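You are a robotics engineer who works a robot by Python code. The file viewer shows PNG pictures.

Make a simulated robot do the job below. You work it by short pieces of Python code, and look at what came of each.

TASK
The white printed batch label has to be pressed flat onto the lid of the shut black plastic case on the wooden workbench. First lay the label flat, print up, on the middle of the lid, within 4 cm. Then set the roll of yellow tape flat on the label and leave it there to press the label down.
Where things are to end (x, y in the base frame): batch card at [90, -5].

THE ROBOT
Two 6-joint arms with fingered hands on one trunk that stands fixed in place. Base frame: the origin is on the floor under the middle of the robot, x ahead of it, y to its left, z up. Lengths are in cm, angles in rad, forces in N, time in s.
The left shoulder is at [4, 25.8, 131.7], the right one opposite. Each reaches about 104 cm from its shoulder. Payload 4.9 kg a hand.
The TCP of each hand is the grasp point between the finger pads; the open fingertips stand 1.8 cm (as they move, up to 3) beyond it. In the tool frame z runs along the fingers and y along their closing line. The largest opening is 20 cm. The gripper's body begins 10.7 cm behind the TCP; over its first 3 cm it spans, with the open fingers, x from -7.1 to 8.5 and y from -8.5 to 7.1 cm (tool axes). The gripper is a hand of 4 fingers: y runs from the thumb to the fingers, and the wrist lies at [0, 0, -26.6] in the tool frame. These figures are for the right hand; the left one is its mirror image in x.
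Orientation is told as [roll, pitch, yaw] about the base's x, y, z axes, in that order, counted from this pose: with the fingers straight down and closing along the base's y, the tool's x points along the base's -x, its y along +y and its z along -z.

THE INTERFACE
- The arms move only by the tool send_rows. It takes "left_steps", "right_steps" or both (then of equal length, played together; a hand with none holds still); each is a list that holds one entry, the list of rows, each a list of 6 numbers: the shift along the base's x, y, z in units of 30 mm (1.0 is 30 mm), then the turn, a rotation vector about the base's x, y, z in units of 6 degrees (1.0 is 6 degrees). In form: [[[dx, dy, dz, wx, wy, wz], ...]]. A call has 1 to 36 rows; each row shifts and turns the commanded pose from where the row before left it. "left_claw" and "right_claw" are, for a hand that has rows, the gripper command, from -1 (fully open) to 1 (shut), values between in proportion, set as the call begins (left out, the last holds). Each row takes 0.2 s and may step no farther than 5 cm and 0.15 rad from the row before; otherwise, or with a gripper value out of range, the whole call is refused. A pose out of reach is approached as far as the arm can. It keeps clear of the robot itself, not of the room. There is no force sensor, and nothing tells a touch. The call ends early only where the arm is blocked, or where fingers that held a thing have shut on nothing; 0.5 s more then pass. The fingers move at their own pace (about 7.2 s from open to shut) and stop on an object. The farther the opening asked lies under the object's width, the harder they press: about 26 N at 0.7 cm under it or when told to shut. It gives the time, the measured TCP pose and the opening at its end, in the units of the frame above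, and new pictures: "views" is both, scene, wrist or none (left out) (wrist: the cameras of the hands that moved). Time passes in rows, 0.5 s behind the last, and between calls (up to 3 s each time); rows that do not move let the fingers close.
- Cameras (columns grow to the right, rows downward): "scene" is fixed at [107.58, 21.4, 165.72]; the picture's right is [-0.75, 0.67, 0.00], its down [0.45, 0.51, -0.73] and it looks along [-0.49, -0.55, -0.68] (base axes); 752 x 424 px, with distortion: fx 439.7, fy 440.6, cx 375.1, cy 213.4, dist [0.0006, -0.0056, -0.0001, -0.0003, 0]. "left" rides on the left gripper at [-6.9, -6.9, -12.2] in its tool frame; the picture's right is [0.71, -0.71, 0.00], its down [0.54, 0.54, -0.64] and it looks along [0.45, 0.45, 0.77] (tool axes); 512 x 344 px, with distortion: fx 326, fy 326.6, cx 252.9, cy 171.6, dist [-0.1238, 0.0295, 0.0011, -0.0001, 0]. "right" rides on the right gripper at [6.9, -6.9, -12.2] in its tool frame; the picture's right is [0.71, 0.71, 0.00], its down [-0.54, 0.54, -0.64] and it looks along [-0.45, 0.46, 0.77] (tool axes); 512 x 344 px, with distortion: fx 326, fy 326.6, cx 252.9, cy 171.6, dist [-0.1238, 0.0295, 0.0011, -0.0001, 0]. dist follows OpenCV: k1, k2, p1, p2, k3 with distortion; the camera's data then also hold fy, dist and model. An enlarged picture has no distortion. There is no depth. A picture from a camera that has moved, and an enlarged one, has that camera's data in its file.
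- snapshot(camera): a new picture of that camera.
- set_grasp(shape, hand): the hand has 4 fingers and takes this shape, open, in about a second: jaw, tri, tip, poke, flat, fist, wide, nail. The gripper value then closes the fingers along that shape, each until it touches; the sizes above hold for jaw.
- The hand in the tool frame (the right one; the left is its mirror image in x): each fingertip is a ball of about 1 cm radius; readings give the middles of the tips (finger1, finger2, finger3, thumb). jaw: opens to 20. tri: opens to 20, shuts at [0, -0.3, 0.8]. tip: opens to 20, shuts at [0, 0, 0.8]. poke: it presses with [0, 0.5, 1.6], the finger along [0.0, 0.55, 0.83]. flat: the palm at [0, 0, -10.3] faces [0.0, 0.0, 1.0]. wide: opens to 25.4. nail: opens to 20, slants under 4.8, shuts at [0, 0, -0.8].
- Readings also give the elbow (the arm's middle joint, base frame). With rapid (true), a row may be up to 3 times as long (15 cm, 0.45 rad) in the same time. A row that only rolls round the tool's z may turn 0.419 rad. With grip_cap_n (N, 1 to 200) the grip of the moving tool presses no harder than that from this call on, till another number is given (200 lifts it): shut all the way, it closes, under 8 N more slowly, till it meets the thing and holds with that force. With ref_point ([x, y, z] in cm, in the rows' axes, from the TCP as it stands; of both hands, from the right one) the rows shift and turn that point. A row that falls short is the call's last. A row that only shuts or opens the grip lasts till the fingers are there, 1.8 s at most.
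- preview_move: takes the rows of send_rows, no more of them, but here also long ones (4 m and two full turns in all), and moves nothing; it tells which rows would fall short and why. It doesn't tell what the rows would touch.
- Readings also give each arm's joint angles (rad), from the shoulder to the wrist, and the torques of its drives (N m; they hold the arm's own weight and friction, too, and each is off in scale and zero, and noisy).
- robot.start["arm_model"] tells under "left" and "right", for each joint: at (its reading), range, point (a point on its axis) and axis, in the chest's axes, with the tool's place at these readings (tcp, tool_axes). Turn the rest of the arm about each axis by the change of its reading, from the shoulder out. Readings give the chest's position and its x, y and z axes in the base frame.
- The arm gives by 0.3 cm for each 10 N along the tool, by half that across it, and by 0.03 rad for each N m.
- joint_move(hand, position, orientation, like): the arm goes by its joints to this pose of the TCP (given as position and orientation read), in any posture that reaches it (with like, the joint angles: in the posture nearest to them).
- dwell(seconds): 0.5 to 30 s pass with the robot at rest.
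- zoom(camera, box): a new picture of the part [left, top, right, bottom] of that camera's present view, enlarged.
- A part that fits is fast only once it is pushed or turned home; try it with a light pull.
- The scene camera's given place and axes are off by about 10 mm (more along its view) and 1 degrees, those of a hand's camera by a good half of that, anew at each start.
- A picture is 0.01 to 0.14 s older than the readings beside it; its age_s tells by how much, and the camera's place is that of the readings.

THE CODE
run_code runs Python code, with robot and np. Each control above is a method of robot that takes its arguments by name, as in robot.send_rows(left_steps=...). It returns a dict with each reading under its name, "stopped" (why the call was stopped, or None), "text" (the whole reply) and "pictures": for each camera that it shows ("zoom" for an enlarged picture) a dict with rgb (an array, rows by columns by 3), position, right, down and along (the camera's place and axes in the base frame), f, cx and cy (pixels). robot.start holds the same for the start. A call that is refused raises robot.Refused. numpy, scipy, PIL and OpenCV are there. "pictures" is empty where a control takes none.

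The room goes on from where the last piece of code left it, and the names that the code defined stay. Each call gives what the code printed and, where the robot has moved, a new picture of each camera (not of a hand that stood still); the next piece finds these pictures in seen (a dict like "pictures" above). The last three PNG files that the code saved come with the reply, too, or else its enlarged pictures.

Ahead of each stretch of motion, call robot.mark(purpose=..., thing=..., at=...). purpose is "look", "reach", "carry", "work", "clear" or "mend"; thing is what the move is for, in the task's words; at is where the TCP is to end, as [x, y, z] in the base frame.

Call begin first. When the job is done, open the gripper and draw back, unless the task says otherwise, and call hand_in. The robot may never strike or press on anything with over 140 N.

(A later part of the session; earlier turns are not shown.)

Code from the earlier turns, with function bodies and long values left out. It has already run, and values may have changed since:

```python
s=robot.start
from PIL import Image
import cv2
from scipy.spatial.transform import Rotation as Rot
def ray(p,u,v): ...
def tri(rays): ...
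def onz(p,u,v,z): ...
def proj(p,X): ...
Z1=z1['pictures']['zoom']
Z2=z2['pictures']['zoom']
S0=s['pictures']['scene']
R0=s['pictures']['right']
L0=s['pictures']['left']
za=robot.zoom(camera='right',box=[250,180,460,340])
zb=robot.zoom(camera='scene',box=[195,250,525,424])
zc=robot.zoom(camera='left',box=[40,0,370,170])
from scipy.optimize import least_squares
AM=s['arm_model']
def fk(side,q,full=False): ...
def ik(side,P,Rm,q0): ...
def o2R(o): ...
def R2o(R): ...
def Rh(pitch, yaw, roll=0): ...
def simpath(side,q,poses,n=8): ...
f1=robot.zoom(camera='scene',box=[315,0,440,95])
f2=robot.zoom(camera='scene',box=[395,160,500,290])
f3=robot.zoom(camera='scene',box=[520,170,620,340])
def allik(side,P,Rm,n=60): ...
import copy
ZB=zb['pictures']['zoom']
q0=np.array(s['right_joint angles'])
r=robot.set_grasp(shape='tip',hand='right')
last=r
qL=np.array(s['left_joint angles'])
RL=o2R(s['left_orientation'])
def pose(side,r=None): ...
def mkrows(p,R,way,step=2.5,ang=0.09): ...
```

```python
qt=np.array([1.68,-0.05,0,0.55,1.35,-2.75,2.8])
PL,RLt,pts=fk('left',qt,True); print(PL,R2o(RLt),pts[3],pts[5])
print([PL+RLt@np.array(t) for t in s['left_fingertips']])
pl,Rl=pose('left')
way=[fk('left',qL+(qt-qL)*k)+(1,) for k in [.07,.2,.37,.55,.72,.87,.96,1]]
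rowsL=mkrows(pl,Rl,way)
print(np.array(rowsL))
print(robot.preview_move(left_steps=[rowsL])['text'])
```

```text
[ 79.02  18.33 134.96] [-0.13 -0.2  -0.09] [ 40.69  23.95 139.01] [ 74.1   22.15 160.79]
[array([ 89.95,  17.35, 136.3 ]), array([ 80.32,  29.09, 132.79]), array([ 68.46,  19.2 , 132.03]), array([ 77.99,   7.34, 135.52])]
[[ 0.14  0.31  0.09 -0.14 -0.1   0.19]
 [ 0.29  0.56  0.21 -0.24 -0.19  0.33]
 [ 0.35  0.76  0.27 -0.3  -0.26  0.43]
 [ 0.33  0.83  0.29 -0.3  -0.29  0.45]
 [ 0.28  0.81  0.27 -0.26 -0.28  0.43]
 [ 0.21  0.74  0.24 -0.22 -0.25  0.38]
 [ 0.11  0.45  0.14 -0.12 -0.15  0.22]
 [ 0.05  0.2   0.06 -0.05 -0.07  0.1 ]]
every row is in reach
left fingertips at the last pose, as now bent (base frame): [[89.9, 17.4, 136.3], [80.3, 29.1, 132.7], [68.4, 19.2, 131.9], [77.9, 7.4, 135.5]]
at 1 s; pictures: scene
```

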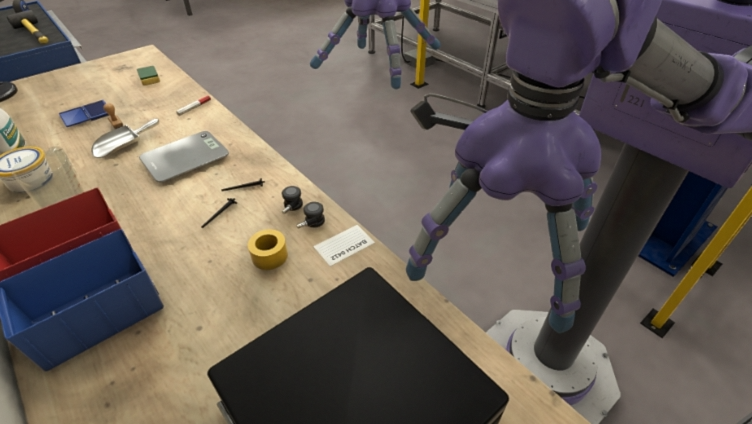

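```python
qt=np.array([1.70,-0.04,0,0.5,1.35,-2.8,2.8])
way=[fk('left',qL+(qt-qL)*k)+(1,) for k in [.07,.2,.37,.55,.72,.87,.96,1]]
rowsL=mkrows(pl,Rl,way)
pv=robot.preview_move(left_steps=[rowsL])['text']; print(pv)
assert 'every row' in pv
robot.mark(purpose='clear',thing='black plastic case',at=[round(float(x),1) for x in way[-1][0]])
rl=robot.send_rows(left_steps=[rowsL],views='wrist'); print(rl['stopped'],rl['left_position'])
L1=rl['pictures']['left']
P=np.array([55.5,-37.2,103]);Rm=Rh(48,-1)
q1,e=ik('right',P,Rm,[0.1,.6,0,2.2,1,-2,-2]); print(q1,e)
robot.mark(purpose='reach',thing='batch label',at=P.tolist())
last=robot.joint_move(hand='right',position=P.tolist(),orientation=R2o(Rm).tolist(),like=q1.tolist()); print(last['text'])
```

```text
every row is in reach
left fingertips at the last pose, as now bent (base frame): [[89.4, 19.1, 135.3], [79.9, 31.1, 132.6], [67.8, 21.3, 131.8], [77.4, 9.3, 134.5]]
None [78.63, 20.35, 134.35]
[-0.1   1.11  0.    2.33  1.11 -1.47 -1.99] 4.136292485594405e-14
t: 9.6
left_position: [78.63, 20.36, 134.31]
left_orientation: [-0.09, -0.158, -0.102]
left_finger_gap: 19.99
left_shape: jaw
left_fingertips: [[-11.02, 0.07, 0.86], [0.06, 11.03, 0.8], [10.97, 0.07, 0.76], [-0.02, -11.02, 0.85]]
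left_joint angles: [1.7, -0.037, 0.0, 0.501, 1.354, -2.801, 2.801]
left_joint torques: [36.87, -1.05, 0.69, 10.6, 0.48, 0.63, -0.13]
left_elbow: [40.34, 24.47, 139.72]
right_position: [55.54, -37.11, 102.87]
right_orientation: [-0.733, 0.0, 1.553]
right_finger_gap: 19.97
right_shape: tip
right_fingertips: [[14.35, -0.02, -1.11], [-0.04, 10.87, 0.78], [-14.4, -0.06, -1.16], [0.0, -11.04, 0.76]]
right_joint angles: [-0.421, 2.037, 0.0, 2.328, 0.833, -0.782, -1.374]
right_joint torques: [15.56, 13.92, 0.09, -0.45, -0.68, -0.1, 0.04]
right_elbow: [13.99, -58.89, 145.45]
chest position: [0.05, -0.02, 131.74]
chest axes: [[1.0, 0.0001, -0.0001], [-0.0001, 1.0, -0.0002], [0.0001, 0.0002, 1.0]]
at 10 s; pictures: scene, right, left
```

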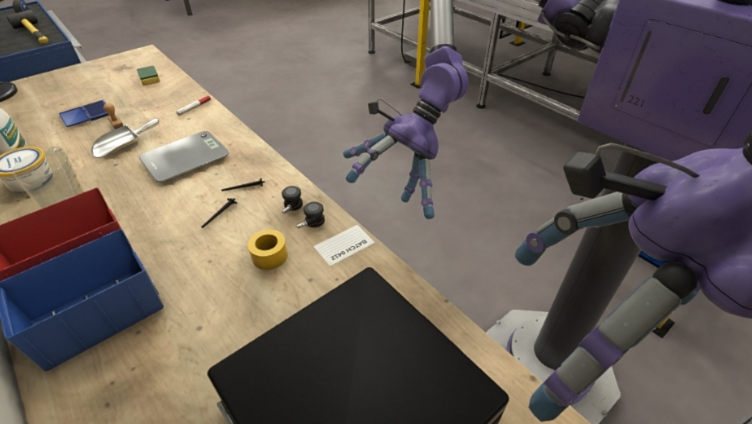

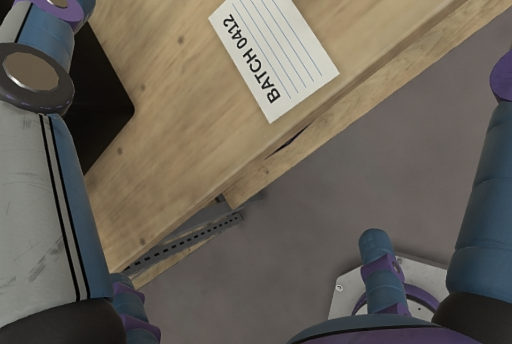

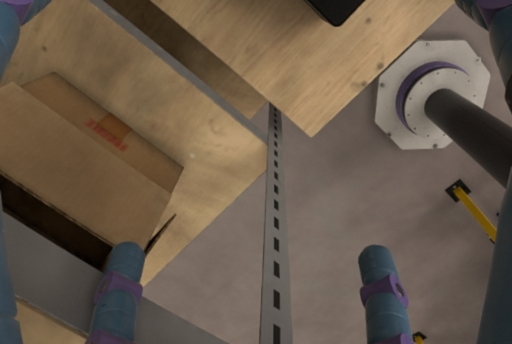

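```python
R1=seen['right']; S1=seen['scene']; st1=last
z4=robot.zoom(camera='right',box=[190,0,380,170]); Z4=z4['pictures']['zoom']
z5=robot.zoom(camera='scene',box=[330,90,460,230]); Z5=z5['pictures']['zoom']
def up(p,name,k=2,g=1.0):
    im=Image.fromarray((255*(p['rgb']/255.)**g).astype(np.uint8)); im.resize((im.width*k,im.height*k),Image.LANCZOS).save(name+'.png')
up(Z4,'a');up(Z5,'b');up(R1,'c')
q0=np.array(last['right_joint angles']); tips=np.array(last['right_fingertips'])
for P,pt in [([55,-37.2,94],48),([54,-37.2,92],48)]:
    print([x for x in allik('right',P,Rh(pt,-1),30)])
    q1,e=ik('right',np.array(P,float),Rh(pt,-1),[0.1,.6,0,2.2,1,-2,-2]); print(P,pt,q1,e)
    for k in np.linspace(0,1,9):
        p,R,pts=fk('right',q0+(q1-q0)*k,True); print('  ',p,R[:,2],*[p+R@t for t in tips])
```

```text
[array([-0.22,  0.83,  0.  ,  2.25,  0.86, -1.38, -2.21]), array([-0.77,  2.31,  0.  ,  2.25,  0.29, -0.74, -0.71])]
[55, -37.2, 94] 48 [-0.22  0.83  0.    2.25  0.86 -1.38 -2.21] 6.545882855383622e-13
   [ 55.48 -37.18 102.94] [ 0.67 -0.01 -0.74] [ 54.5  -51.51 103.79] [ 47.93 -37.01  95.09] [ 55.   -22.77 103.84] [ 64.19 -37.33 109.77]
   [ 55.92 -38.53 102.76] [ 0.69 -0.02 -0.72] [ 54.76 -52.84 103.68] [ 48.62 -38.34  94.67] [ 55.57 -24.11 103.54] [ 64.4  -38.72 109.86]
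   [ 56.13 -39.66 102.23] [ 0.71 -0.04 -0.71] [ 54.77 -53.95 103.22] [ 49.01 -39.44  93.98] [ 55.94 -25.23 102.9 ] [ 64.46 -39.9  109.51]
   [ 56.15 -40.48 101.36] [ 0.71 -0.05 -0.7 ] [ 54.63 -54.75 102.42] [ 49.13 -40.23  93.03] [ 56.11 -26.04 101.94] [ 64.39 -40.77 108.74]
   [ 56.03 -40.89 100.19] [ 0.72 -0.06 -0.7 ] [ 54.4  -55.15 101.3 ] [ 49.02 -40.62  91.85] [ 56.1  -26.45 100.72] [ 64.26 -41.22 107.58]
   [ 55.81 -40.82  98.79] [ 0.71 -0.06 -0.7 ] [ 54.15 -55.08  99.9 ] [ 48.74 -40.53  90.49] [ 55.92 -26.39  99.31] [ 64.09 -41.17 106.12]
   [ 55.54 -40.21  97.22] [ 0.7  -0.05 -0.71] [ 53.97 -54.48  98.31] [ 48.35 -39.93  89.04] [ 55.58 -25.78  97.8 ] [ 63.93 -40.54 104.43]
   [ 55.26 -39.01  95.59] [ 0.69 -0.04 -0.73] [ 53.91 -53.31  96.59] [ 47.9  -38.76  87.56] [ 55.11 -24.58  96.29] [ 63.8  -39.28 102.62]
   [ 55.  -37.2  94. ] [ 0.67 -0.01 -0.74] [ 54.02 -51.54  94.84] [ 47.45 -37.03  86.15] [ 54.52 -22.79  94.9 ] [ 63.71 -37.35 100.82]
[array([-0.28,  0.82,  0.  ,  2.24,  0.81, -1.32, -2.22]), array([-0.83,  2.32,  0.  ,  2.24,  0.23, -0.78, -0.62])]
[54, -37.2, 92] 48 [-0.28  0.82  0.    2.24  0.81 -1.32 -2.22] 9.487014681342087e-12
   [ 55.48 -37.18 102.94] [ 0.67 -0.01 -0.74] [ 54.5  -51.51 103.79] [ 47.93 -37.01  95.09] [ 55.   -22.77 103.84] [ 64.19 -37.33 109.77]
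   [ 55.81 -38.39 102.47] [ 0.69 -0.02 -0.72] [ 54.73 -52.72 103.35] [ 48.49 -38.22  94.4 ] [ 55.38 -23.98 103.29] [ 64.32 -38.56 109.55]
   [ 55.93 -39.42 101.67] [ 0.71 -0.03 -0.71] [ 54.72 -53.73 102.6 ] [ 48.78 -39.24  93.45] [ 55.59 -25.   102.41] [ 64.29 -39.61 108.92]
   [ 55.86 -40.18 100.55] [ 0.71 -0.04 -0.7 ] [ 54.53 -54.47 101.53] [ 48.81 -39.97  92.25] [ 55.64 -25.75 101.21] [ 64.14 -40.4  107.9 ]
   [ 55.65 -40.57  99.15] [ 0.71 -0.04 -0.7 ] [ 54.22 -54.85 100.18] [ 48.61 -40.35  90.83] [ 55.51 -26.14  99.76] [ 63.9  -40.82 106.51]
   [ 55.32 -40.53  97.52] [ 0.71 -0.05 -0.7 ] [ 53.85 -54.81  98.57] [ 48.23 -40.29  89.24] [ 55.22 -26.09  98.11] [ 63.61 -40.79 104.83]
   [ 54.91 -39.98  95.72] [ 0.7  -0.04 -0.71] [ 53.49 -54.26  96.76] [ 47.71 -39.75  87.54] [ 54.79 -25.55  96.36] [ 63.3  -40.24 102.92]
   [ 54.46 -38.88  93.85] [ 0.69 -0.03 -0.73] [ 53.2  -53.19  94.82] [ 47.1  -38.66  85.82] [ 54.21 -24.45  94.58] [ 63.   -39.11 100.88]
   [ 54.  -37.2  92. ] [ 0.67 -0.01 -0.74] [ 53.02 -51.54  92.84] [ 46.45 -37.03  84.15] [ 53.52 -22.79  92.9 ] [ 62.71 -37.35  98.82]
at 10 s; pictures: a.png, b.png, c.png
```

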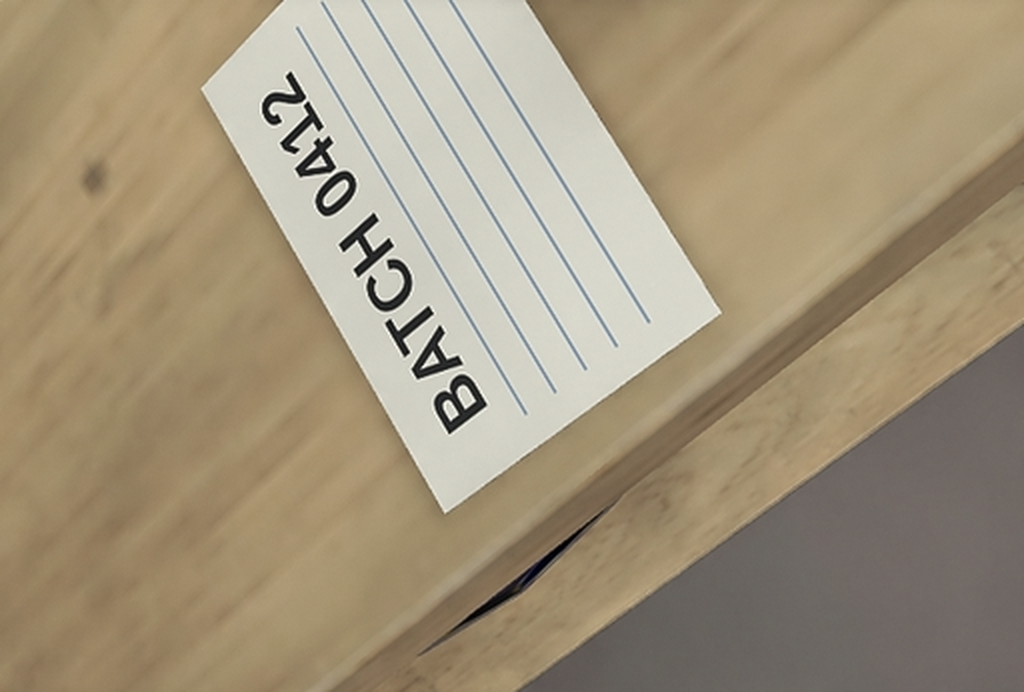

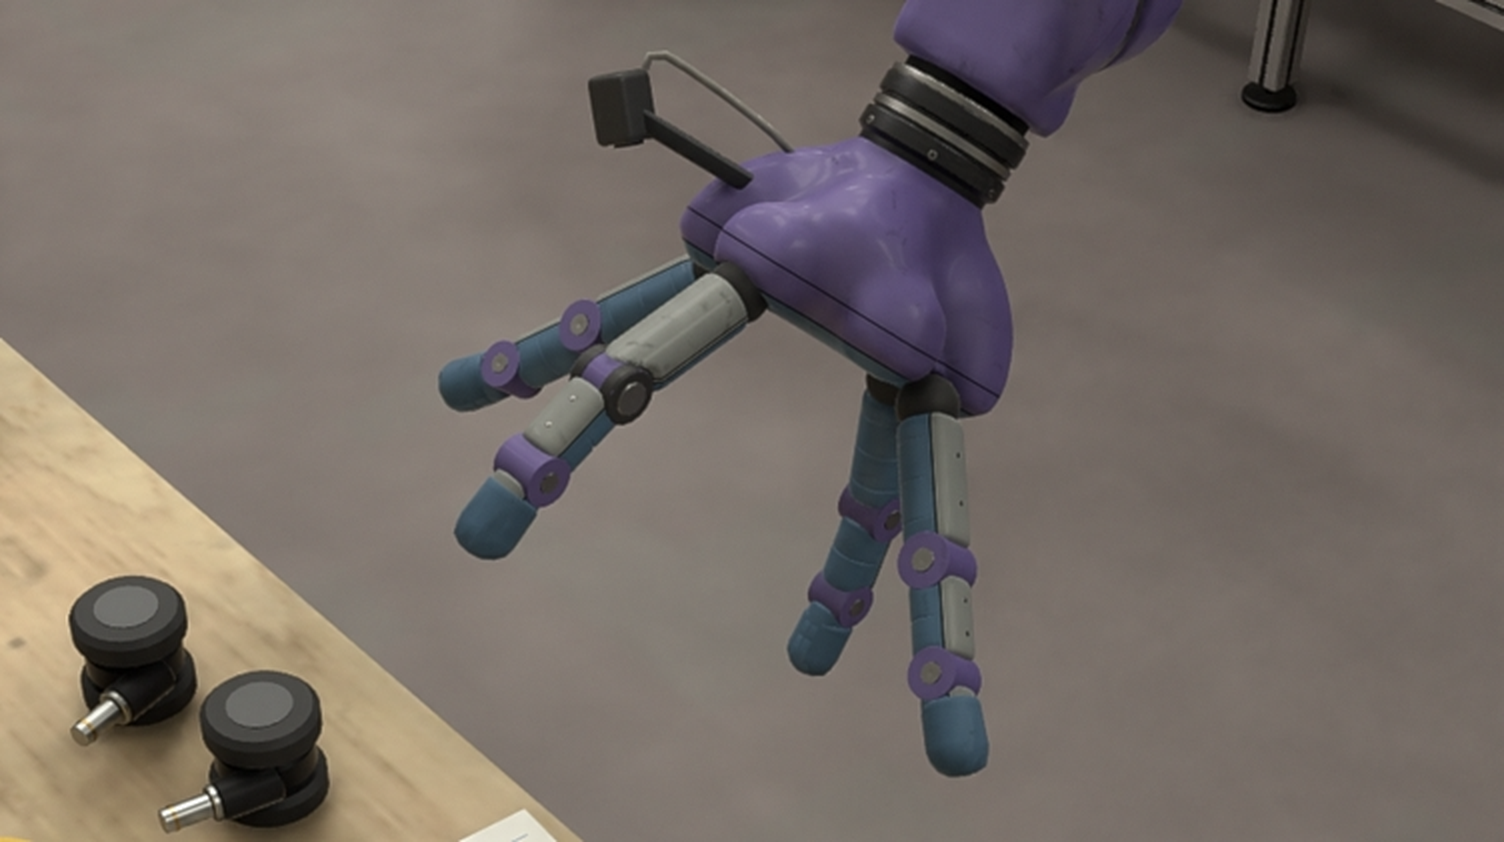

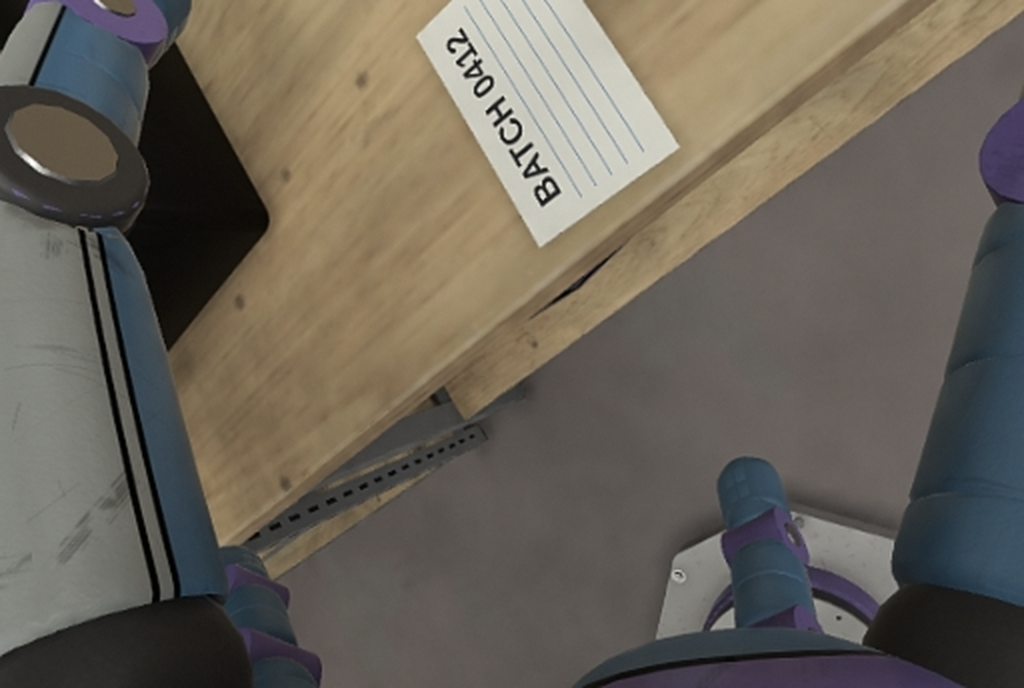

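```python
from scipy.ndimage import map_coordinates, gaussian_filter1d
def edgefit(p,a,b,w=5,t0=.08,t1=.92,ch=2):
    img=p['rgb'][:,:,ch].astype(float); a=np.array(a,float);b=np.array(b,float)
    d=(b-a)/np.linalg.norm(b-a); n=np.array([-d[1],d[0]]); pts=[]
    ss=np.arange(-w,w+.01,.25)
    for t in np.linspace(t0,t1,50):
        c=a+(b-a)*t; xy=c[None]+ss[:,None]*n
        if xy.min()<1 or xy[:,0].max()>img.shape[1]-2 or xy[:,1].max()>img.shape[0]-2: continue
        v=map_coordinates(img,[xy[:,1],xy[:,0]],order=1); g=abs(gaussian_filter1d(v,3,order=1)); k=g.argmax()
        m=slice(max(0,k-5),k+6); pts.append(c+n*(ss[m]*g[m]).sum()/g[m].sum())
    l=cv2.fitLine(np.array(pts,np.float32),cv2.DIST_HUBER,0,.01,.01).ravel()
    return np.cross([l[2],l[3],1],[l[2]+l[0],l[3]+l[1],1])
def quad(p,c,**k):
    L=[edgefit(p,c[i],c[(i+1)%4],**k) for i in range(4)]
    out=[]
    for i in range(4):
        x=np.cross(L[i-1],L[i]); out.append(x[:2]/x[2])
    return np.array(out)
c1=quad(Z1,[(441,103),(532,197),(297,321),(210,218)])
c2=quad(Z2,[(223,82),(343,141),(223,295),(112,248)])
c4=quad(Z4,[(360.5,156),(222,256.5),(100.5,44),(206.5,-91+0)],w=4) if False else None
la=edgefit(Z4,(360.5,156),(222,256.5));lb=edgefit(Z4,(222,256.5),(100.5,44));lc=edgefit(Z4,(100.5,44),(141,0));ld=edgefit(Z4,(263,0),(360.5,156))
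c4=np.array([(lambda x:x[:2]/x[2])(np.cross(a,b)) for a,b in [(ld,la),(la,lb),(lb,lc),(lc,ld)]])
print(c1,c2,c4)
for i in range(4): print(tri([ray(Z2,*c2[i]),ray(Z4,*c4[i])]))
def adj(p,x):
    q=dict(p); M=np.c_[p['right'],p['down'],p['along']]; M=Rot.from_matrix(M).as_matrix()
    q['position']=p['position']+M@x[:3]; M=M@Rot.from_rotvec(np.radians(x[3:])).as_matrix()
    q['right'],q['down'],q['along']=M.T
    return q
obs=[] # cam, pic, name or xyz, uv, sigma(rad)
for i,n in enumerate('ABCD'):
    obs+=[('s',Z1,n,c1[i],.0005),('r',Z2,n,c2[i],.002)]
    if i<3: obs.append(('r',Z4,n,c4[i],.0025))
obs+=[('s',Z1,'K',(333,391),.001),('r',Z2,'K',(272,323),.003),('r',Z4,'K',(46.5,89),.004)]
def tipw(r,side='right'):
    p,R=pose(side,r); return [p+R@np.array(t) for t in r[side+'_fingertips']]
t1=tipw(st1); t0=tipw(s)
F1=f1['pictures']['zoom']
for X,uv in zip(t1,[(464,385),(813,648),(955,745),(487,527)]): obs.append(('s',Z5,X,np.array(uv)/2,.002))
for X,uv in zip(t0,[(573,246),(457,373),(168,312),(307,198)]): print(proj(F1,X),uv)
for X in t1: print(proj(Z5,X)*2, proj(R1,X)*2)
for X in t0: print(proj(R0,X)*2)
```

```text
[[440.02 102.16]
 [532.9  196.21]
 [296.13 321.21]
 [208.78 217.15]] [[222.74  80.45]
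 [343.3  140.46]
 [222.51 295.06]
 [110.97 247.78]] [[360.4  156.05]
 [221.97 256.56]
 [ 99.91  43.73]
 [213.87 -77.59]]
(array([ 59.2, -41.6,  91.4]), [0.17, 0.17])
(array([ 59.93, -34.33,  91.05]), [0.28, 0.28])
(array([ 68.  , -37.28,  96.24]), [0.09, 0.09])
(array([ 70.42, -42.76,  92.38]), [0.08, 0.08])
[536.17 212.72] (573, 246)
[418.83 336.9 ] (457, 373)
[128.26 279.21] (168, 312)
[266.63 164.98] (307, 198)
[412.48 359.31] [1199.81 -172.26]
[768.26 624.52] [735.88 492.84]
[914.7  718.49] [204.98 580.31]
[436.71 498.96] [ 90.86 -25.03]
[917.1   -7.83]
[737.08 497.45]
[275.7  495.53]
[ 94.68 -13.36]
at 10 s; pictures: none, as the robot has not moved
```

```python
for X,uv in zip(t0,[(573,246),(457,373),(168,312),(307,198)]): obs.append(('s',F1,X,uv,.002))
tl0=tipw(s,'left'); tl1=tipw(st1,'left')
F2=f2['pictures']['zoom'];F3=f3['pictures']['zoom']
for X in tl0: print(proj(F2,X),proj(F3,X))
for X in tl1: print(proj(S1,X))
obs+=[('r',R0,t0[1],(749/2-.25,488/2-.25),.007),('r',R0,t0[2],(296/2-.25,492/2-.25),.007)]
def BA(obs,flat='ABCDK',verbose=True):
    names=sorted({o[2] for o in obs if isinstance(o[2],str)})
    init={n:onz(*[(o[1],*o[3]) for o in obs if isinstance(o[2],str) and o[2]==n][0],90) for n in names}
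    x0=np.r_[np.zeros(12),90,np.concatenate([init[n] for n in names])]
    def f(x):
        X={n:x[13+3*i:16+3*i] for i,n in enumerate(names)}
        res=list(x[:6]/[1,1,1.5,.8,.8,.8])+list(x[6:12]/[.5,.5,.7,.5,.5,.5])
        for c,p,n,uv,sg in obs:
            q=adj(p,x[:6] if c=='s' else x[6:12])
            res+=list((proj(q,X[n] if isinstance(n,str) else n)-uv)/p['f']/sg)
        res+=[(X[n][2]-x[12])/.05 for n in names if n[0] in flat]
        return np.array(res)
    r=least_squares(f,x0); sd=np.sqrt(np.diag(np.linalg.inv(r.jac.T@r.jac)))
    X={n:r.x[13+3*i:16+3*i] for i,n in enumerate(names)}
    if verbose:
        print('scene',r.x[:6],sd[:6]);print('right',r.x[6:12],sd[6:12]);print('z',r.x[12],sd[12],'cost',r.cost,len(r.fun)-len(x0))
        for i,n in enumerate(names): print(n,X[n],sd[13+3*i:16+3*i])
        print(r.fun[12:12+2*len(obs)].round(1))
    return r.x[:6],r.x[6:12],r.x[12],X
xs,xr,zt,X=BA(obs)
print(np.linalg.norm(X['A']-X['B']),np.linalg.norm(X['C']-X['B']))
for Xt in tl0: print(proj(adj(F2,xs),Xt),proj(adj(F3,xs),Xt))
for Xt in tl1: print(proj(adj(S1,xs),Xt))
```

```text
[249.16 333.46] [-24.85 230.2 ]
[733.49 489.84] [345.49 349.78]
[786.44 170.22] [385.98 105.38]
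[384.38  65.61] [78.55 25.39]
[546.27 401.29]
[760.91 452.54]
[681.65 285.19]
[524.23 246.26]
scene [-0.39 -0.77 -2.03  0.07 -0.73 -0.47] [0.56 0.55 0.45 0.31 0.31 0.17]
right [-0.4   0.05 -0.72 -0.04 -0.14  0.32] [0.18 0.16 0.18 0.22 0.24 0.29]
z 90.00191023155517 0.1465055675733452 cost 7.18120003751005 37
A [ 59.94 -41.5   90.02] [0.09 0.09 0.15]
B [ 60.62 -33.89  90.01] [0.09 0.09 0.15]
C [ 73.33 -35.02  90.01] [0.13 0.11 0.15]
D [ 72.63 -42.63  90.01] [0.13 0.13 0.15]
K [ 74.34 -31.    89.97] [0.15 0.14 0.15]
[ 0.   0.4 -0.1  0.   0.3  0.   0.   0.2  0.1  0.   0.2 -0.1  0.   0.1
 -0.  -0.   0.1 -0.   0.   0.1 -0.  -0.1  0.2 -1.   0.3  0.7 -1.  -0.3
 -0.2  0.4 -0.6  0.3 -0.2  0.3  0.2  0.2 -0.5 -0.2 -0.4 -0.9  0.9 -0.4
 -0.1 -0.5 -1.1  0.4  0.3 -0.3]
7.6360384153281355 12.75986865762423
[272.97 351.84] [ -6.64 244.26]
[738.01 508.14] [348.96 363.77]
[794.65 197.15] [392.26 125.98]
[404.95  91.03] [94.28 44.83]
[545.94 402.86]
[750.32 454.36]
[679.19 293.19]
[527.27 254.27]
at 10 s; pictures: none, as the robot has not moved
```

```python
def aS(p): return adj(p,xs)
def aR(p): return adj(p,xr)
print('edge scene',[onz(aS(Z1),u,v,90) for u,v in [(343,0),(698,308)]],[onz(aS(S0),u/2,v/2,90) for u,v in [(306,90),(1180,847)]])
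print('edge wrist',[onz(aR(Z4),u/2,v/2,90) for u,v in [(1020,135),(715,358),(330,688)]])
P=np.array([54.5,-38.0,93]);Rm=Rh(48,-1)
q1,e=ik('right',P,Rm,[0.1,.6,0,2.2,1,-2,-2]); print(q1,e)
robot.mark(purpose='reach',thing='batch label',at=P.tolist())
last=robot.joint_move(hand='right',position=P.tolist(),orientation=R2o(Rm).tolist(),like=q1.tolist())
def show(r=None):
    r=r or last
    print('t',r['t'],'stopped',r['stopped'])
    for k in r:
        if k.startswith('right'): print(k,r[k])
    print('tips',*tipw(r))
show()
```

```text
edge scene [array([ 58.93, -50.47,  90.  ]), array([ 59.55, -24.05,  90.  ])] [array([  56.26, -189.51,   90.  ]), array([60.64, 22.56, 90.  ])]
edge wrist [array([ 58.79, -47.49,  90.  ]), array([ 59.27, -40.84,  90.  ]), array([ 59.12, -28.65,  90.  ])]
[-0.27  0.89  0.    2.24  0.84 -1.31 -2.19] 2.4908882465174272e-14
t 13.9 stopped None
right_position [54.42, -37.92, 92.95]
right_orientation [-0.731, 0.0, 1.551]
right_finger_gap 19.97
right_shape tip
right_fingertips [[14.35, -0.02, -1.11], [-0.04, 10.87, 0.78], [-14.4, -0.06, -1.16], [0.0, -11.04, 0.76]]
right_joint angles [-0.784, 2.26, 0.0, 2.238, 0.283, -0.747, -0.744]
right_joint torques [17.67, 8.93, 0.02, 0.33, -0.44, -0.88, -0.05]
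right_elbow [23.01, -54.46, 146.12]
tips [ 53.41 -52.25  93.79] [ 46.85 -37.73  85.11] [ 53.98 -23.51  93.85] [ 63.15 -38.09  99.75]
at 14 s; pictures: scene, right
```

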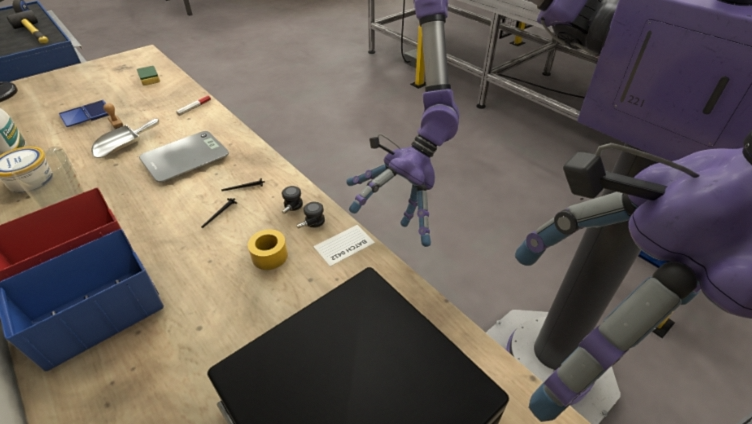

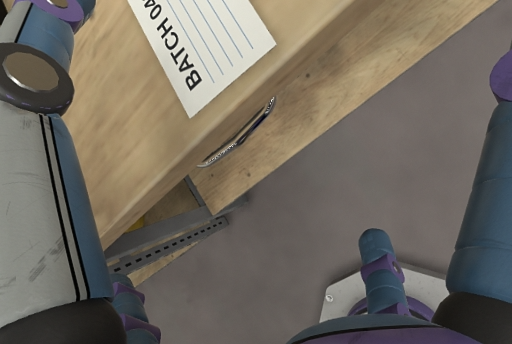

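```python
R2=seen['right']; S2=seen['scene']; st2=last
def prev(way,side='right',**k):
    p,R=pose(side); rows=mkrows(p,R,way,**k)
    r=robot.preview_move(**{side+'_steps':[rows]}); print(len(rows),r['text']); return r
r=prev([([57,-38,84.2],Rh(48,-1)),([52,-38,84.2],None)]); print(r.keys())
prev([([52,-38,86],Rh(48,-1)),([56,-38,90],Rh(20,-1))])
prev([([52,-38,86],Rh(48,-1)),([56,-38,90],Rh(0,-1))])
prev([([60,-38,108],Rh(35,0)),([86.7,-5.6,107.7],Rh(35,10))],step=4)
prev([([60,-38,108],Rh(48,0)),([81,-46,93],Rh(64,-14,45))],step=4)
print(last['text'])
```

```text
6 right hand would fall short: row 4 (row 4: joint 2 at its end (1 is at the shoulder); short by 0.8 cm and 0.0 rad; another posture of the arm reaches the last pose)
right fingertips at the last pose, as now bent (base frame): [[51.1, -52.5, 85.1], [44.5, -38.0, 76.3], [51.5, -23.7, 85.1], [60.8, -38.2, 91.0]]
dict_keys(['stopped', 'text', 'right hand would fall short', 'right fingertips at the last pose, as now bent (base frame)', 'pictures'])
9 right hand would fall short: row 8, 9 (row 8: joint 1 at its end (1 is at the shoulder); short by 0.8 cm and 0.087 rad; another posture of the arm reaches the last pose)
right fingertips at the last pose, as now bent (base frame): [[54.8, -52.5, 90.4], [53.1, -38.1, 79.5], [55.3, -23.7, 90.4], [60.6, -38.2, 100.1]]
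13 right hand would fall short: row 7, 8, 9, 10, 11, 12, 13 (row 7: joint 1 at its end (1 is at the shoulder); short by 0.5 cm and 0.087 rad; another posture of the arm reaches the last pose)
right fingertips at the last pose, as now bent (base frame): [[54.7, -52.5, 90.1], [56.9, -38.1, 79.1], [55.2, -23.7, 90.0], [56.8, -38.1, 101.0]]
16 right hand would fall short: row 7, 8, 9, 10, 11, 12, 13, 14, 15, 16 (row 7: joint 2 at its end (1 is at the shoulder); short by 1.9 cm and 0.0 rad; no clear posture reaches the last pose from here; it does with the tool turned by [-0.052, 0.262, 0.0] rad about the base axes)
right fingertips at the last pose, as now bent (base frame): [[88.5, -20.0, 108.4], [81.3, -6.6, 98.3], [83.4, 8.4, 108.3], [93.7, -4.4, 116.3]]
17 right hand would fall short: row 9, 10, 11, 12, 13, 14, 15, 16, 17 (row 9: joint 2 at its end (1 is at the shoulder); short by 2.0 cm and 0.07 rad; another posture of the arm reaches the last pose)
right fingertips at the last pose, as now bent (base frame): [[69.3, -53.7, 89.5], [76.6, -37.1, 88.9], [91.9, -38.3, 98.5], [86.3, -55.5, 95.8]]
t: 13.9
left_position: [78.64, 20.34, 134.3]
left_orientation: [-0.09, -0.158, -0.102]
left_finger_gap: 19.99
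left_shape: jaw
left_fingertips: [[-11.02, 0.07, 0.86], [0.06, 11.03, 0.8], [10.97, 0.07, 0.76], [-0.02, -11.02, 0.85]]
left_joint angles: [1.7, -0.038, 0.0, 0.499, 1.354, -2.8, 2.8]
left_joint torques: [37.25, -0.72, 0.86, 10.57, 0.28, 0.62, -0.02]
left_elbow: [40.34, 24.47, 139.72]
right_position: [54.42, -37.92, 92.95]
right_orientation: [-0.731, 0.0, 1.551]
right_finger_gap: 19.97
right_shape: tip
right_fingertips: [[14.35, -0.02, -1.11], [-0.04, 10.87, 0.78], [-14.4, -0.06, -1.16], [0.0, -11.04, 0.76]]
right_joint angles: [-0.784, 2.26, 0.0, 2.238, 0.283, -0.747, -0.744]
right_joint torques: [17.67, 8.93, 0.02, 0.33, -0.44, -0.88, -0.05]
right_elbow: [23.01, -54.46, 146.12]
chest position: [0.05, -0.02, 131.74]
chest axes: [[1.0, 0.0, -0.0001], [0.0, 1.0, -0.0002], [0.0001, 0.0002, 1.0]]
at 14 s; pictures: scene
```

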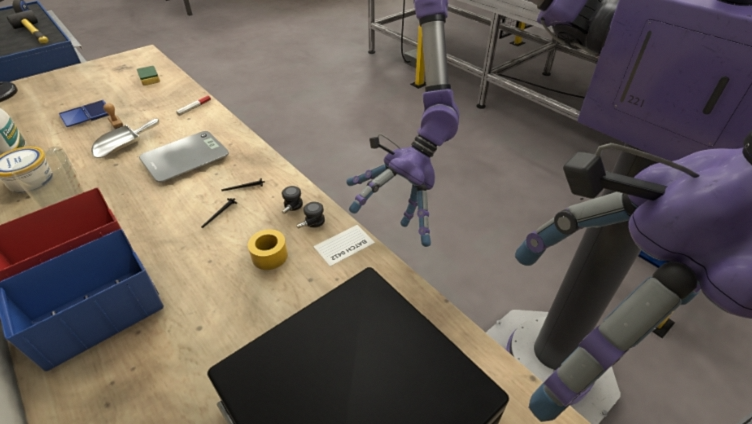

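```python
q0=np.array(last['right_joint angles']); tips=np.array(last['right_fingertips'])
for TH,pt,yw in [([65.8,-38.2,95],50,-4),([65.8,-38.2,95],54,-2),([65.8,-38.2,96],56,-2),([65.8,-37.5,96],54,-3)]:
    Rm=Rh(pt,yw); P=np.array(TH)-Rm@tips[3]
    print(P,pt,yw,[x for x in allik('right',P,Rm,40)])
    q1,e=ik('right',np.array(P,float),Rm,[0.1,.6,0,2.2,1,-2,-2])
    for k in np.linspace(0,1,7):
        p,R,pts=fk('right',q0+(q1-q0)*k,True); print('  ',p,*[p+R@t for t in tips])
    prev([(P,Rm)])
```

```text
[ 56.88 -37.58  88.49] 50 -4 [array([-0.17,  0.57,  0.  ,  2.11,  0.75, -1.43, -2.36])]
   [ 54.43 -37.97  92.93] [ 53.41 -52.3   93.78] [ 46.85 -37.77  85.11] [ 54.   -23.56  93.83] [ 63.17 -38.15  99.72]
   [ 56.42 -43.6   95.71] [ 54.06 -57.72  97.24] [ 49.79 -43.31  87.07] [ 57.16 -29.17  95.74] [ 64.31 -44.04 103.46]
   [ 56.59 -48.08  96.5 ] [ 52.94 -61.84  98.59] [ 50.4  -47.67  87.55] [ 58.59 -33.78  95.88] [ 64.07 -48.78 104.63]
   [ 55.89 -50.29  95.31] [ 51.41 -63.75  97.72] [ 49.6  -49.66  86.44] [ 58.77 -36.16  94.38] [ 63.42 -51.31 103.35]
   [ 55.29 -49.43  92.77] [ 50.77 -62.88  95.15] [ 48.54 -48.54  84.26] [ 58.32 -35.33  91.96] [ 63.24 -50.71 100.37]
   [ 55.54 -45.14  90.03] [ 51.91 -58.94  91.92] [ 48.19 -44.18  82.03] [ 57.73 -30.86  89.84] [ 64.03 -46.37  97.01]
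   [ 56.88 -37.58  88.49] [ 55.18 -51.84  89.35] [ 49.07 -36.99  80.9 ] [ 57.18 -23.16  89.41] [ 65.8 -38.2  95. ]
3 every row is in reach
right fingertips at the last pose, as now bent (base frame): [[55.3, -52.0, 89.4], [49.2, -37.1, 80.9], [57.2, -23.3, 89.4], [65.9, -38.3, 95.0]]
[ 56.43 -37.87  89.13] 54 -2 [array([-0.13,  0.62,  0.  ,  2.1 ,  0.88, -1.53, -2.35]), array([-0.91,  2.52,  0.  ,  2.1 ,  0.22, -0.6 , -0.49])]
   [ 54.43 -37.97  92.93] [ 53.41 -52.3   93.78] [ 46.85 -37.77  85.11] [ 54.   -23.56  93.83] [ 63.17 -38.15  99.72]
   [ 56.59 -44.05  96.06] [ 54.02 -58.11  97.74] [ 49.98 -43.75  87.41] [ 57.56 -29.64  95.95] [ 64.47 -44.53 103.82]
   [ 56.69 -48.9   97.05] [ 52.67 -62.52  99.38] [ 50.42 -48.45  88.15] [ 59.08 -34.68  96.2 ] [ 64.22 -49.69 105.13]
   [ 55.8  -51.28  95.89] [ 50.95 -64.56  98.6 ] [ 49.29 -50.56  87.17] [ 59.1  -37.27  94.69] [ 63.51 -52.44 103.74]
   [ 55.02 -50.35  93.29] [ 50.29 -63.67  95.99] [ 47.9  -49.35  85.1 ] [ 58.34 -36.33  92.23] [ 63.28 -51.77 100.52]
   [ 55.16 -45.79  90.54] [ 51.64 -59.59  92.65] [ 47.32 -44.83  83.03] [ 57.36 -31.52  90.21] [ 64.08 -47.04  96.97]
   [ 56.43 -37.87  89.13] [ 55.29 -52.19  90.04] [ 48.1  -37.54  82.11] [ 56.3  -23.46  90.1 ] [ 65.8 -38.2  95. ]
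2 every row is in reach
right fingertips at the last pose, as now bent (base frame): [[55.4, -52.3, 90.1], [48.2, -37.7, 82.1], [56.3, -23.5, 90.1], [65.9, -38.3, 95.0]]
[ 56.23 -37.87  90.46] 56 -2 [array([-0.09,  0.63,  0.  ,  2.12,  0.96, -1.62, -2.3 ]), array([-0.86,  2.51,  0.  ,  2.12,  0.33, -0.54, -0.64])]
   [ 54.43 -37.97  92.93] [ 53.41 -52.3   93.78] [ 46.85 -37.77  85.11] [ 54.   -23.56  93.83] [ 63.17 -38.15  99.72]
   [ 56.72 -44.3   96.41] [ 53.95 -58.32  98.13] [ 50.15 -43.95  87.72] [ 57.87 -29.9   96.24] [ 64.54 -44.85 104.21]
   [ 56.75 -49.33  97.65] [ 52.4  -62.84 100.04] [ 50.53 -48.79  88.72] [ 59.49 -35.18  96.71] [ 64.23 -50.26 105.75]
   [ 55.74 -51.76  96.63] [ 50.5  -64.87  99.42] [ 49.22 -50.88  87.94] [ 59.48 -37.86  95.34] [ 63.45 -53.13 104.45]
   [ 54.88 -50.72  94.14] [ 49.79 -63.89  96.94] [ 47.66 -49.52  86.07] [ 58.6  -36.81  93.01] [ 63.21 -52.39 101.24]
   [ 54.98 -45.97  91.57] [ 51.25 -59.7   93.76] [ 46.96 -44.84  84.28] [ 57.45 -31.74  91.2 ] [ 64.05 -47.4   97.75]
   [ 56.23 -37.87  90.46] [ 55.12 -52.19  91.39] [ 47.66 -37.53  83.73] [ 56.13 -23.45  91.45] [ 65.8 -38.2  96. ]
2 every row is in reach
right fingertips at the last pose, as now bent (base frame): [[55.2, -52.3, 91.4], [47.7, -37.7, 83.7], [56.2, -23.5, 91.4], [65.9, -38.3, 96.0]]
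[ 56.43 -37.01  90.13] 54 -3 [array([-0.11,  0.58,  0.  ,  2.13,  0.87, -1.59, -2.32]), array([-0.89,  2.57,  0.  ,  2.13,  0.27, -0.62, -0.47])]
   [ 54.43 -37.97  92.93] [ 53.41 -52.3   93.78] [ 46.85 -37.77  85.11] [ 54.   -23.56  93.83] [ 63.17 -38.15  99.72]
   [ 56.6  -44.09  96.25] [ 53.93 -58.13  97.89] [ 50.05 -43.74  87.55] [ 57.65 -29.68  96.14] [ 64.41 -44.61 104.06]
   [ 56.64 -48.91  97.36] [ 52.43 -62.48  99.64] [ 50.48 -48.39  88.38] [ 59.22 -34.72  96.53] [ 64.06 -49.8  105.52]
   [ 55.69 -51.18  96.27] [ 50.58 -64.36  98.92] [ 49.31 -50.34  87.48] [ 59.27 -37.23  95.11] [ 63.29 -52.48 104.21]
   [ 54.92 -50.03  93.77] [ 49.87 -63.25  96.42] [ 47.9  -48.88  85.51] [ 58.55 -36.08  92.74] [ 63.08 -51.63 101.07]
   [ 55.11 -45.2   91.2 ] [ 51.28 -58.91  93.29] [ 47.33 -44.05  83.66] [ 57.62 -30.97  90.89] [ 63.96 -46.63  97.67]
   [ 56.43 -37.01  90.13] [ 55.05 -51.31  91.04] [ 48.11 -36.53  83.11] [ 56.56 -22.6   91.1 ] [ 65.8 -37.5  96. ]
2 every row is in reach
right fingertips at the last pose, as now bent (base frame): [[55.2, -51.4, 91.1], [48.2, -36.7, 83.1], [56.6, -22.7, 91.1], [65.9, -37.5, 96.0]]
at 14 s; pictures: scene
```

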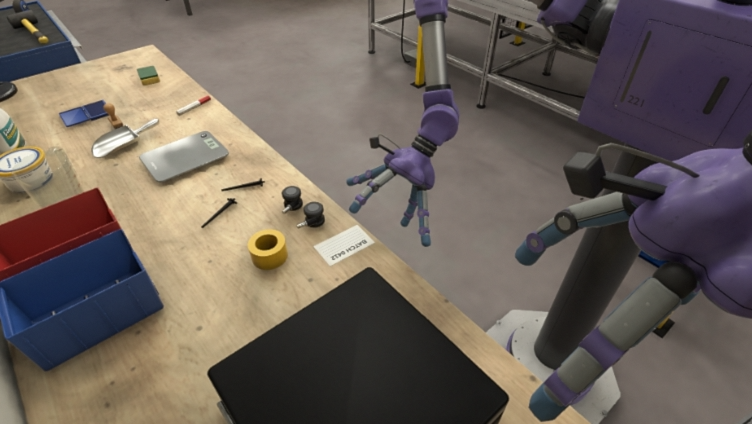

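```python
p0,Rc=pose('right')
SH=np.array([4,-25.81,131.7])
def cross_way(q2s,zs,xs_,over=0.0,Rm=Rh(48,-1)):
    way=[];q=q0.copy()
    for q2,z,x in zip(q2s,zs,xs_):
        def f(v):
            qq=np.array([v[0],q2,0,v[1],v[2],v[3],v[4]]);p,R=fk('right',qq)
            return np.r_[p[0]-x,p[2]-z,30*Rot.from_matrix(R@Rm.T).as_rotvec()]
        v=least_squares(f,q[[0,3,4,5,6]]).x; q=np.array([v[0],q2,0,*v[1:]])
        p,R=fk('right',q); p=p-np.array([0,over*np.exp(-((q2-1.57)/.25)**2),0]); way.append((p,Rm,1,q))
    return way
tail=[([57,-38.2,84.2],Rh(48,-1)),([52,-38.2,84.2],None),([56,-38,90],Rh(10,-5))]
for over in (0,0.15,0.4):
    w=cross_way(np.linspace(2.26,.8,11)[1:],np.linspace(92.95,88,11)[1:],np.linspace(54.4,53,11)[1:],over)
    if over==0:
        for x in w: print(x[0],x[3])
    prev([x[:3] for x in w]+tail)
```

```text
[ 54.26 -39.75  92.46] [-0.76  2.11  0.    2.22  0.31 -0.72 -0.93]
[ 54.12 -41.53  91.96] [-0.72  1.97  0.    2.2   0.37 -0.7  -1.14]
[ 53.98 -43.05  91.46] [-0.68  1.82  0.    2.17  0.46 -0.69 -1.36]
[ 53.84 -44.13  90.97] [-0.63  1.68  0.    2.15  0.55 -0.7  -1.58]
[ 53.7  -44.57  90.47] [-0.57  1.53  0.    2.14  0.64 -0.75 -1.78]
[ 53.56 -44.3   89.98] [-0.52  1.38  0.    2.14  0.71 -0.82 -1.93]
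[ 53.42 -43.36  89.48] [-0.46  1.24  0.    2.15  0.75 -0.92 -2.05]
[ 53.28 -41.93  88.99] [-0.42  1.09  0.    2.16  0.76 -1.01 -2.14]
[ 53.14 -40.17  88.49] [-0.38  0.95  0.    2.18  0.75 -1.11 -2.21]
[ 53.   -38.21  88.  ] [-0.35  0.8   0.    2.19  0.72 -1.2  -2.28]
23 right hand would fall short: row 18, 19, 20, 21, 22, 23 (row 18: joint 1 at its end (1 is at the shoulder); short by 0.4 cm and 0.052 rad; another posture of the arm reaches the last pose)
right fingertips at the last pose, as now bent (base frame): [[53.8, -52.3, 90.2], [55.0, -38.0, 79.1], [56.2, -23.6, 90.2], [58.7, -38.3, 100.7]]
23 every row is in reach
right fingertips at the last pose, as now bent (base frame): [[53.8, -52.3, 90.2], [55.0, -38.0, 79.1], [56.2, -23.6, 90.2], [58.7, -38.3, 100.7]]
23 every row is in reach
right fingertips at the last pose, as now bent (base frame): [[53.8, -52.3, 90.2], [55.0, -38.0, 79.1], [56.2, -23.6, 90.2], [58.7, -38.3, 100.7]]
at 14 s; pictures: scene
```

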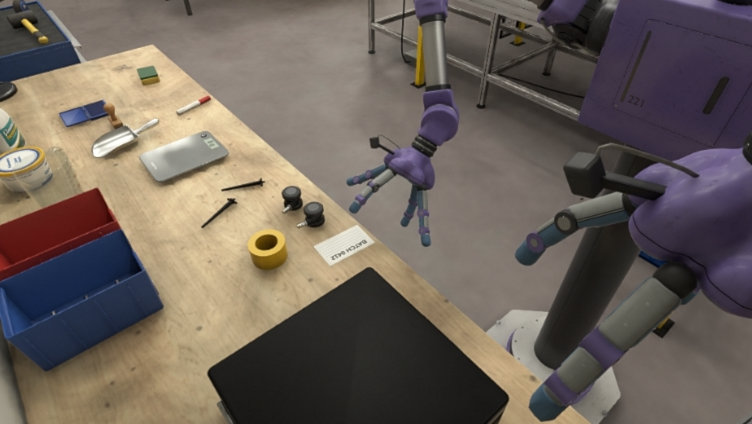

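```python
w=cross_way(np.linspace(2.26,.78,11)[1:],np.linspace(92.95,87.5,11)[1:],np.linspace(54.4,53.2,11)[1:],0.3)
way=[x[:3] for x in w]
r=prev(way+tail)
assert 'every row' in r['text']
cmd=None
def go(way,claw=None,views='none',frm=None,**k):
    global last,cmd
    kk={a:k.pop(a) for a in ('step','ang') if a in k}
    p,R=frm or cmd or pose('right')
    rows=mkrows(p,R,way,**kk)
    if claw is not None: k['right_claw']=float(claw)
    last=robot.send_rows(right_steps=[rows],views=views,**k)
    for w_ in way: p=np.array(w_[0],float); R=w_[1] if w_[1] is not None else R
    cmd=(p,R); pm,Rm_=pose('right')
    print('rows',len(rows),'cmd',p,'err',pm-p,np.degrees(Rot.from_matrix(Rm_@R.T).as_rotvec()))
    extra={a:b for a,b in last.items() if not a.startswith(('left_','right_','chest','text','pictures','t','stopped'))}
    if extra: print(extra)
    show()
robot.mark(purpose='reach',thing='batch label',at=[round(float(x),1) for x in way[-1][0]])
go(way)
```

```text
23 every row is in reach
right fingertips at the last pose, as now bent (base frame): [[53.8, -52.3, 90.2], [55.0, -38.0, 79.1], [56.2, -23.6, 90.2], [58.8, -38.3, 100.7]]
rows 10 cmd [ 53.2  -38.33  87.5 ] err [ 0.29  0.24 -0.01] [-0.18 -0.22  0.27]
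{"right joints allow a turn about the tool's z of": [5.236, -0.698]}
t 16.7 stopped None
right_position [53.49, -38.09, 87.49]
right_orientation [-0.737, 0.003, 1.558]
right_finger_gap 19.97
right_shape tip
right_fingertips [[14.35, -0.02, -1.11], [-0.04, 10.87, 0.78], [-14.4, -0.06, -1.16], [0.0, -11.04, 0.76]]
right_joint angles [-0.983, 2.379, 0.0, 2.173, 0.077, -0.841, -0.422]
right_joint torques [19.47, 6.71, 0.07, 0.96, -0.34, -1.04, -0.04]
right_elbow [27.82, -51.89, 144.16]
right joints allow a turn about the tool's z of [5.236, -0.698]
tips [ 52.58 -52.43  88.37] [ 45.97 -37.98  79.61] [ 52.94 -23.68  88.35] [ 62.18 -38.18  94.35]
at 17 s; pictures: scene, right
```

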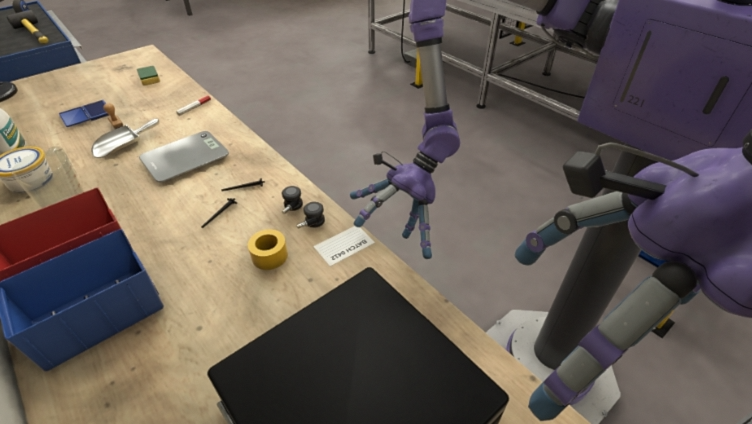

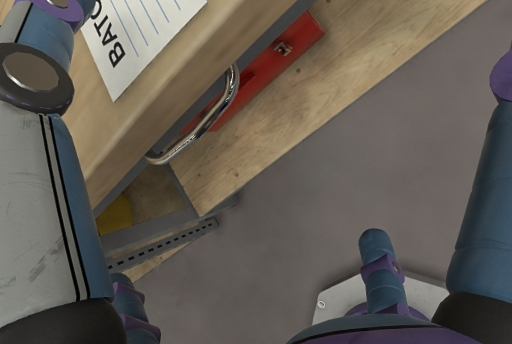

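```python
R3=seen['right']; st3=last
z6=robot.zoom(camera='right',box=[60,0,330,180]); Z6=z6['pictures']['zoom']; up(Z6,'a',2,.8)
z7=robot.zoom(camera='scene',box=[310,165,440,270]); Z7=z7['pictures']['zoom']; up(Z7,'b')
up(R2,'c')
q0=np.array(last['right_joint angles'])
for pt,yw in [(48,-1),(48,2),(50,2),(52,2),(52,4),(55,3)]:
    for TH in ([65.6,-38.2,90.8],[60.6,-38.2,90.8]):
        Rm=Rh(pt,yw); P=np.array(TH)-Rm@tips[3]; q,e=ik('right',P,Rm,q0)
        print(pt,yw,P,q,round(e,2),P+Rm@tips[0],P+Rm@tips[2])
```

```text
48 -1 [ 56.89 -38.05  83.98] [-1.11  2.57  0.    2.03 -0.01 -0.82 -0.16] 0.39 [ 55.91 -52.38  84.82] [ 56.41 -23.64  84.88]
48 -1 [ 51.89 -38.05  83.98] [-1.1   2.45  0.    2.14  0.02 -0.93 -0.26] 0.0 [ 50.91 -52.38  84.82] [ 51.41 -23.64  84.88]
48 2 [ 56.89 -38.5   83.98] [-1.11  2.53  0.    2.01 -0.08 -0.78 -0.19] 0.0 [ 56.67 -52.87  84.82] [ 55.66 -24.14  84.88]
48 2 [ 51.89 -38.5   83.98] [-1.09  2.37  0.    2.13 -0.06 -0.86 -0.35] 0.0 [ 51.67 -52.87  84.82] [ 50.66 -24.14  84.88]
50 2 [ 56.66 -38.51  84.29] [-1.08  2.53  0.    2.02 -0.05 -0.72 -0.25] 0.0 [ 56.46 -52.88  85.15] [ 55.46 -24.15  85.21]
50 2 [ 51.66 -38.51  84.29] [-1.05  2.35  0.    2.14 -0.02 -0.8  -0.42] 0.0 [ 51.46 -52.88  85.15] [ 50.46 -24.15  85.21]
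52 2 [ 56.44 -38.52  84.6 ] [-1.06  2.52  0.    2.02 -0.02 -0.66 -0.31] 0.0 [ 56.27 -52.88  85.49] [ 55.27 -24.15  85.55]
52 2 [ 51.44 -38.52  84.6 ] [-1.02  2.34  0.    2.14  0.03 -0.75 -0.5 ] 0.0 [ 51.27 -52.88  85.49] [ 50.27 -24.15  85.55]
52 4 [ 56.45 -38.84  84.6 ] [-1.05  2.49  0.    2.01 -0.08 -0.63 -0.34] 0.0 [ 56.79 -53.2   85.49] [ 54.79 -24.52  85.55]
52 4 [ 51.45 -38.84  84.6 ] [-1.01  2.29  0.    2.13 -0.   -0.7  -0.57] 0.0 [ 51.79 -53.2   85.49] [ 49.79 -24.52  85.55]
55 3 [ 56.13 -38.7   85.09] [-1.02  2.5   0.    2.02  0.02 -0.56 -0.43] 0.0 [ 56.27 -53.06  86.01] [ 54.76 -24.35  86.07]
55 3 [ 51.13 -38.7   85.09] [-0.97  2.31  0.    2.14  0.11 -0.65 -0.66] 0.0 [ 51.27 -53.06  86.01] [ 49.76 -24.35  86.07]
at 17 s; pictures: a.png, b.png, c.png
```

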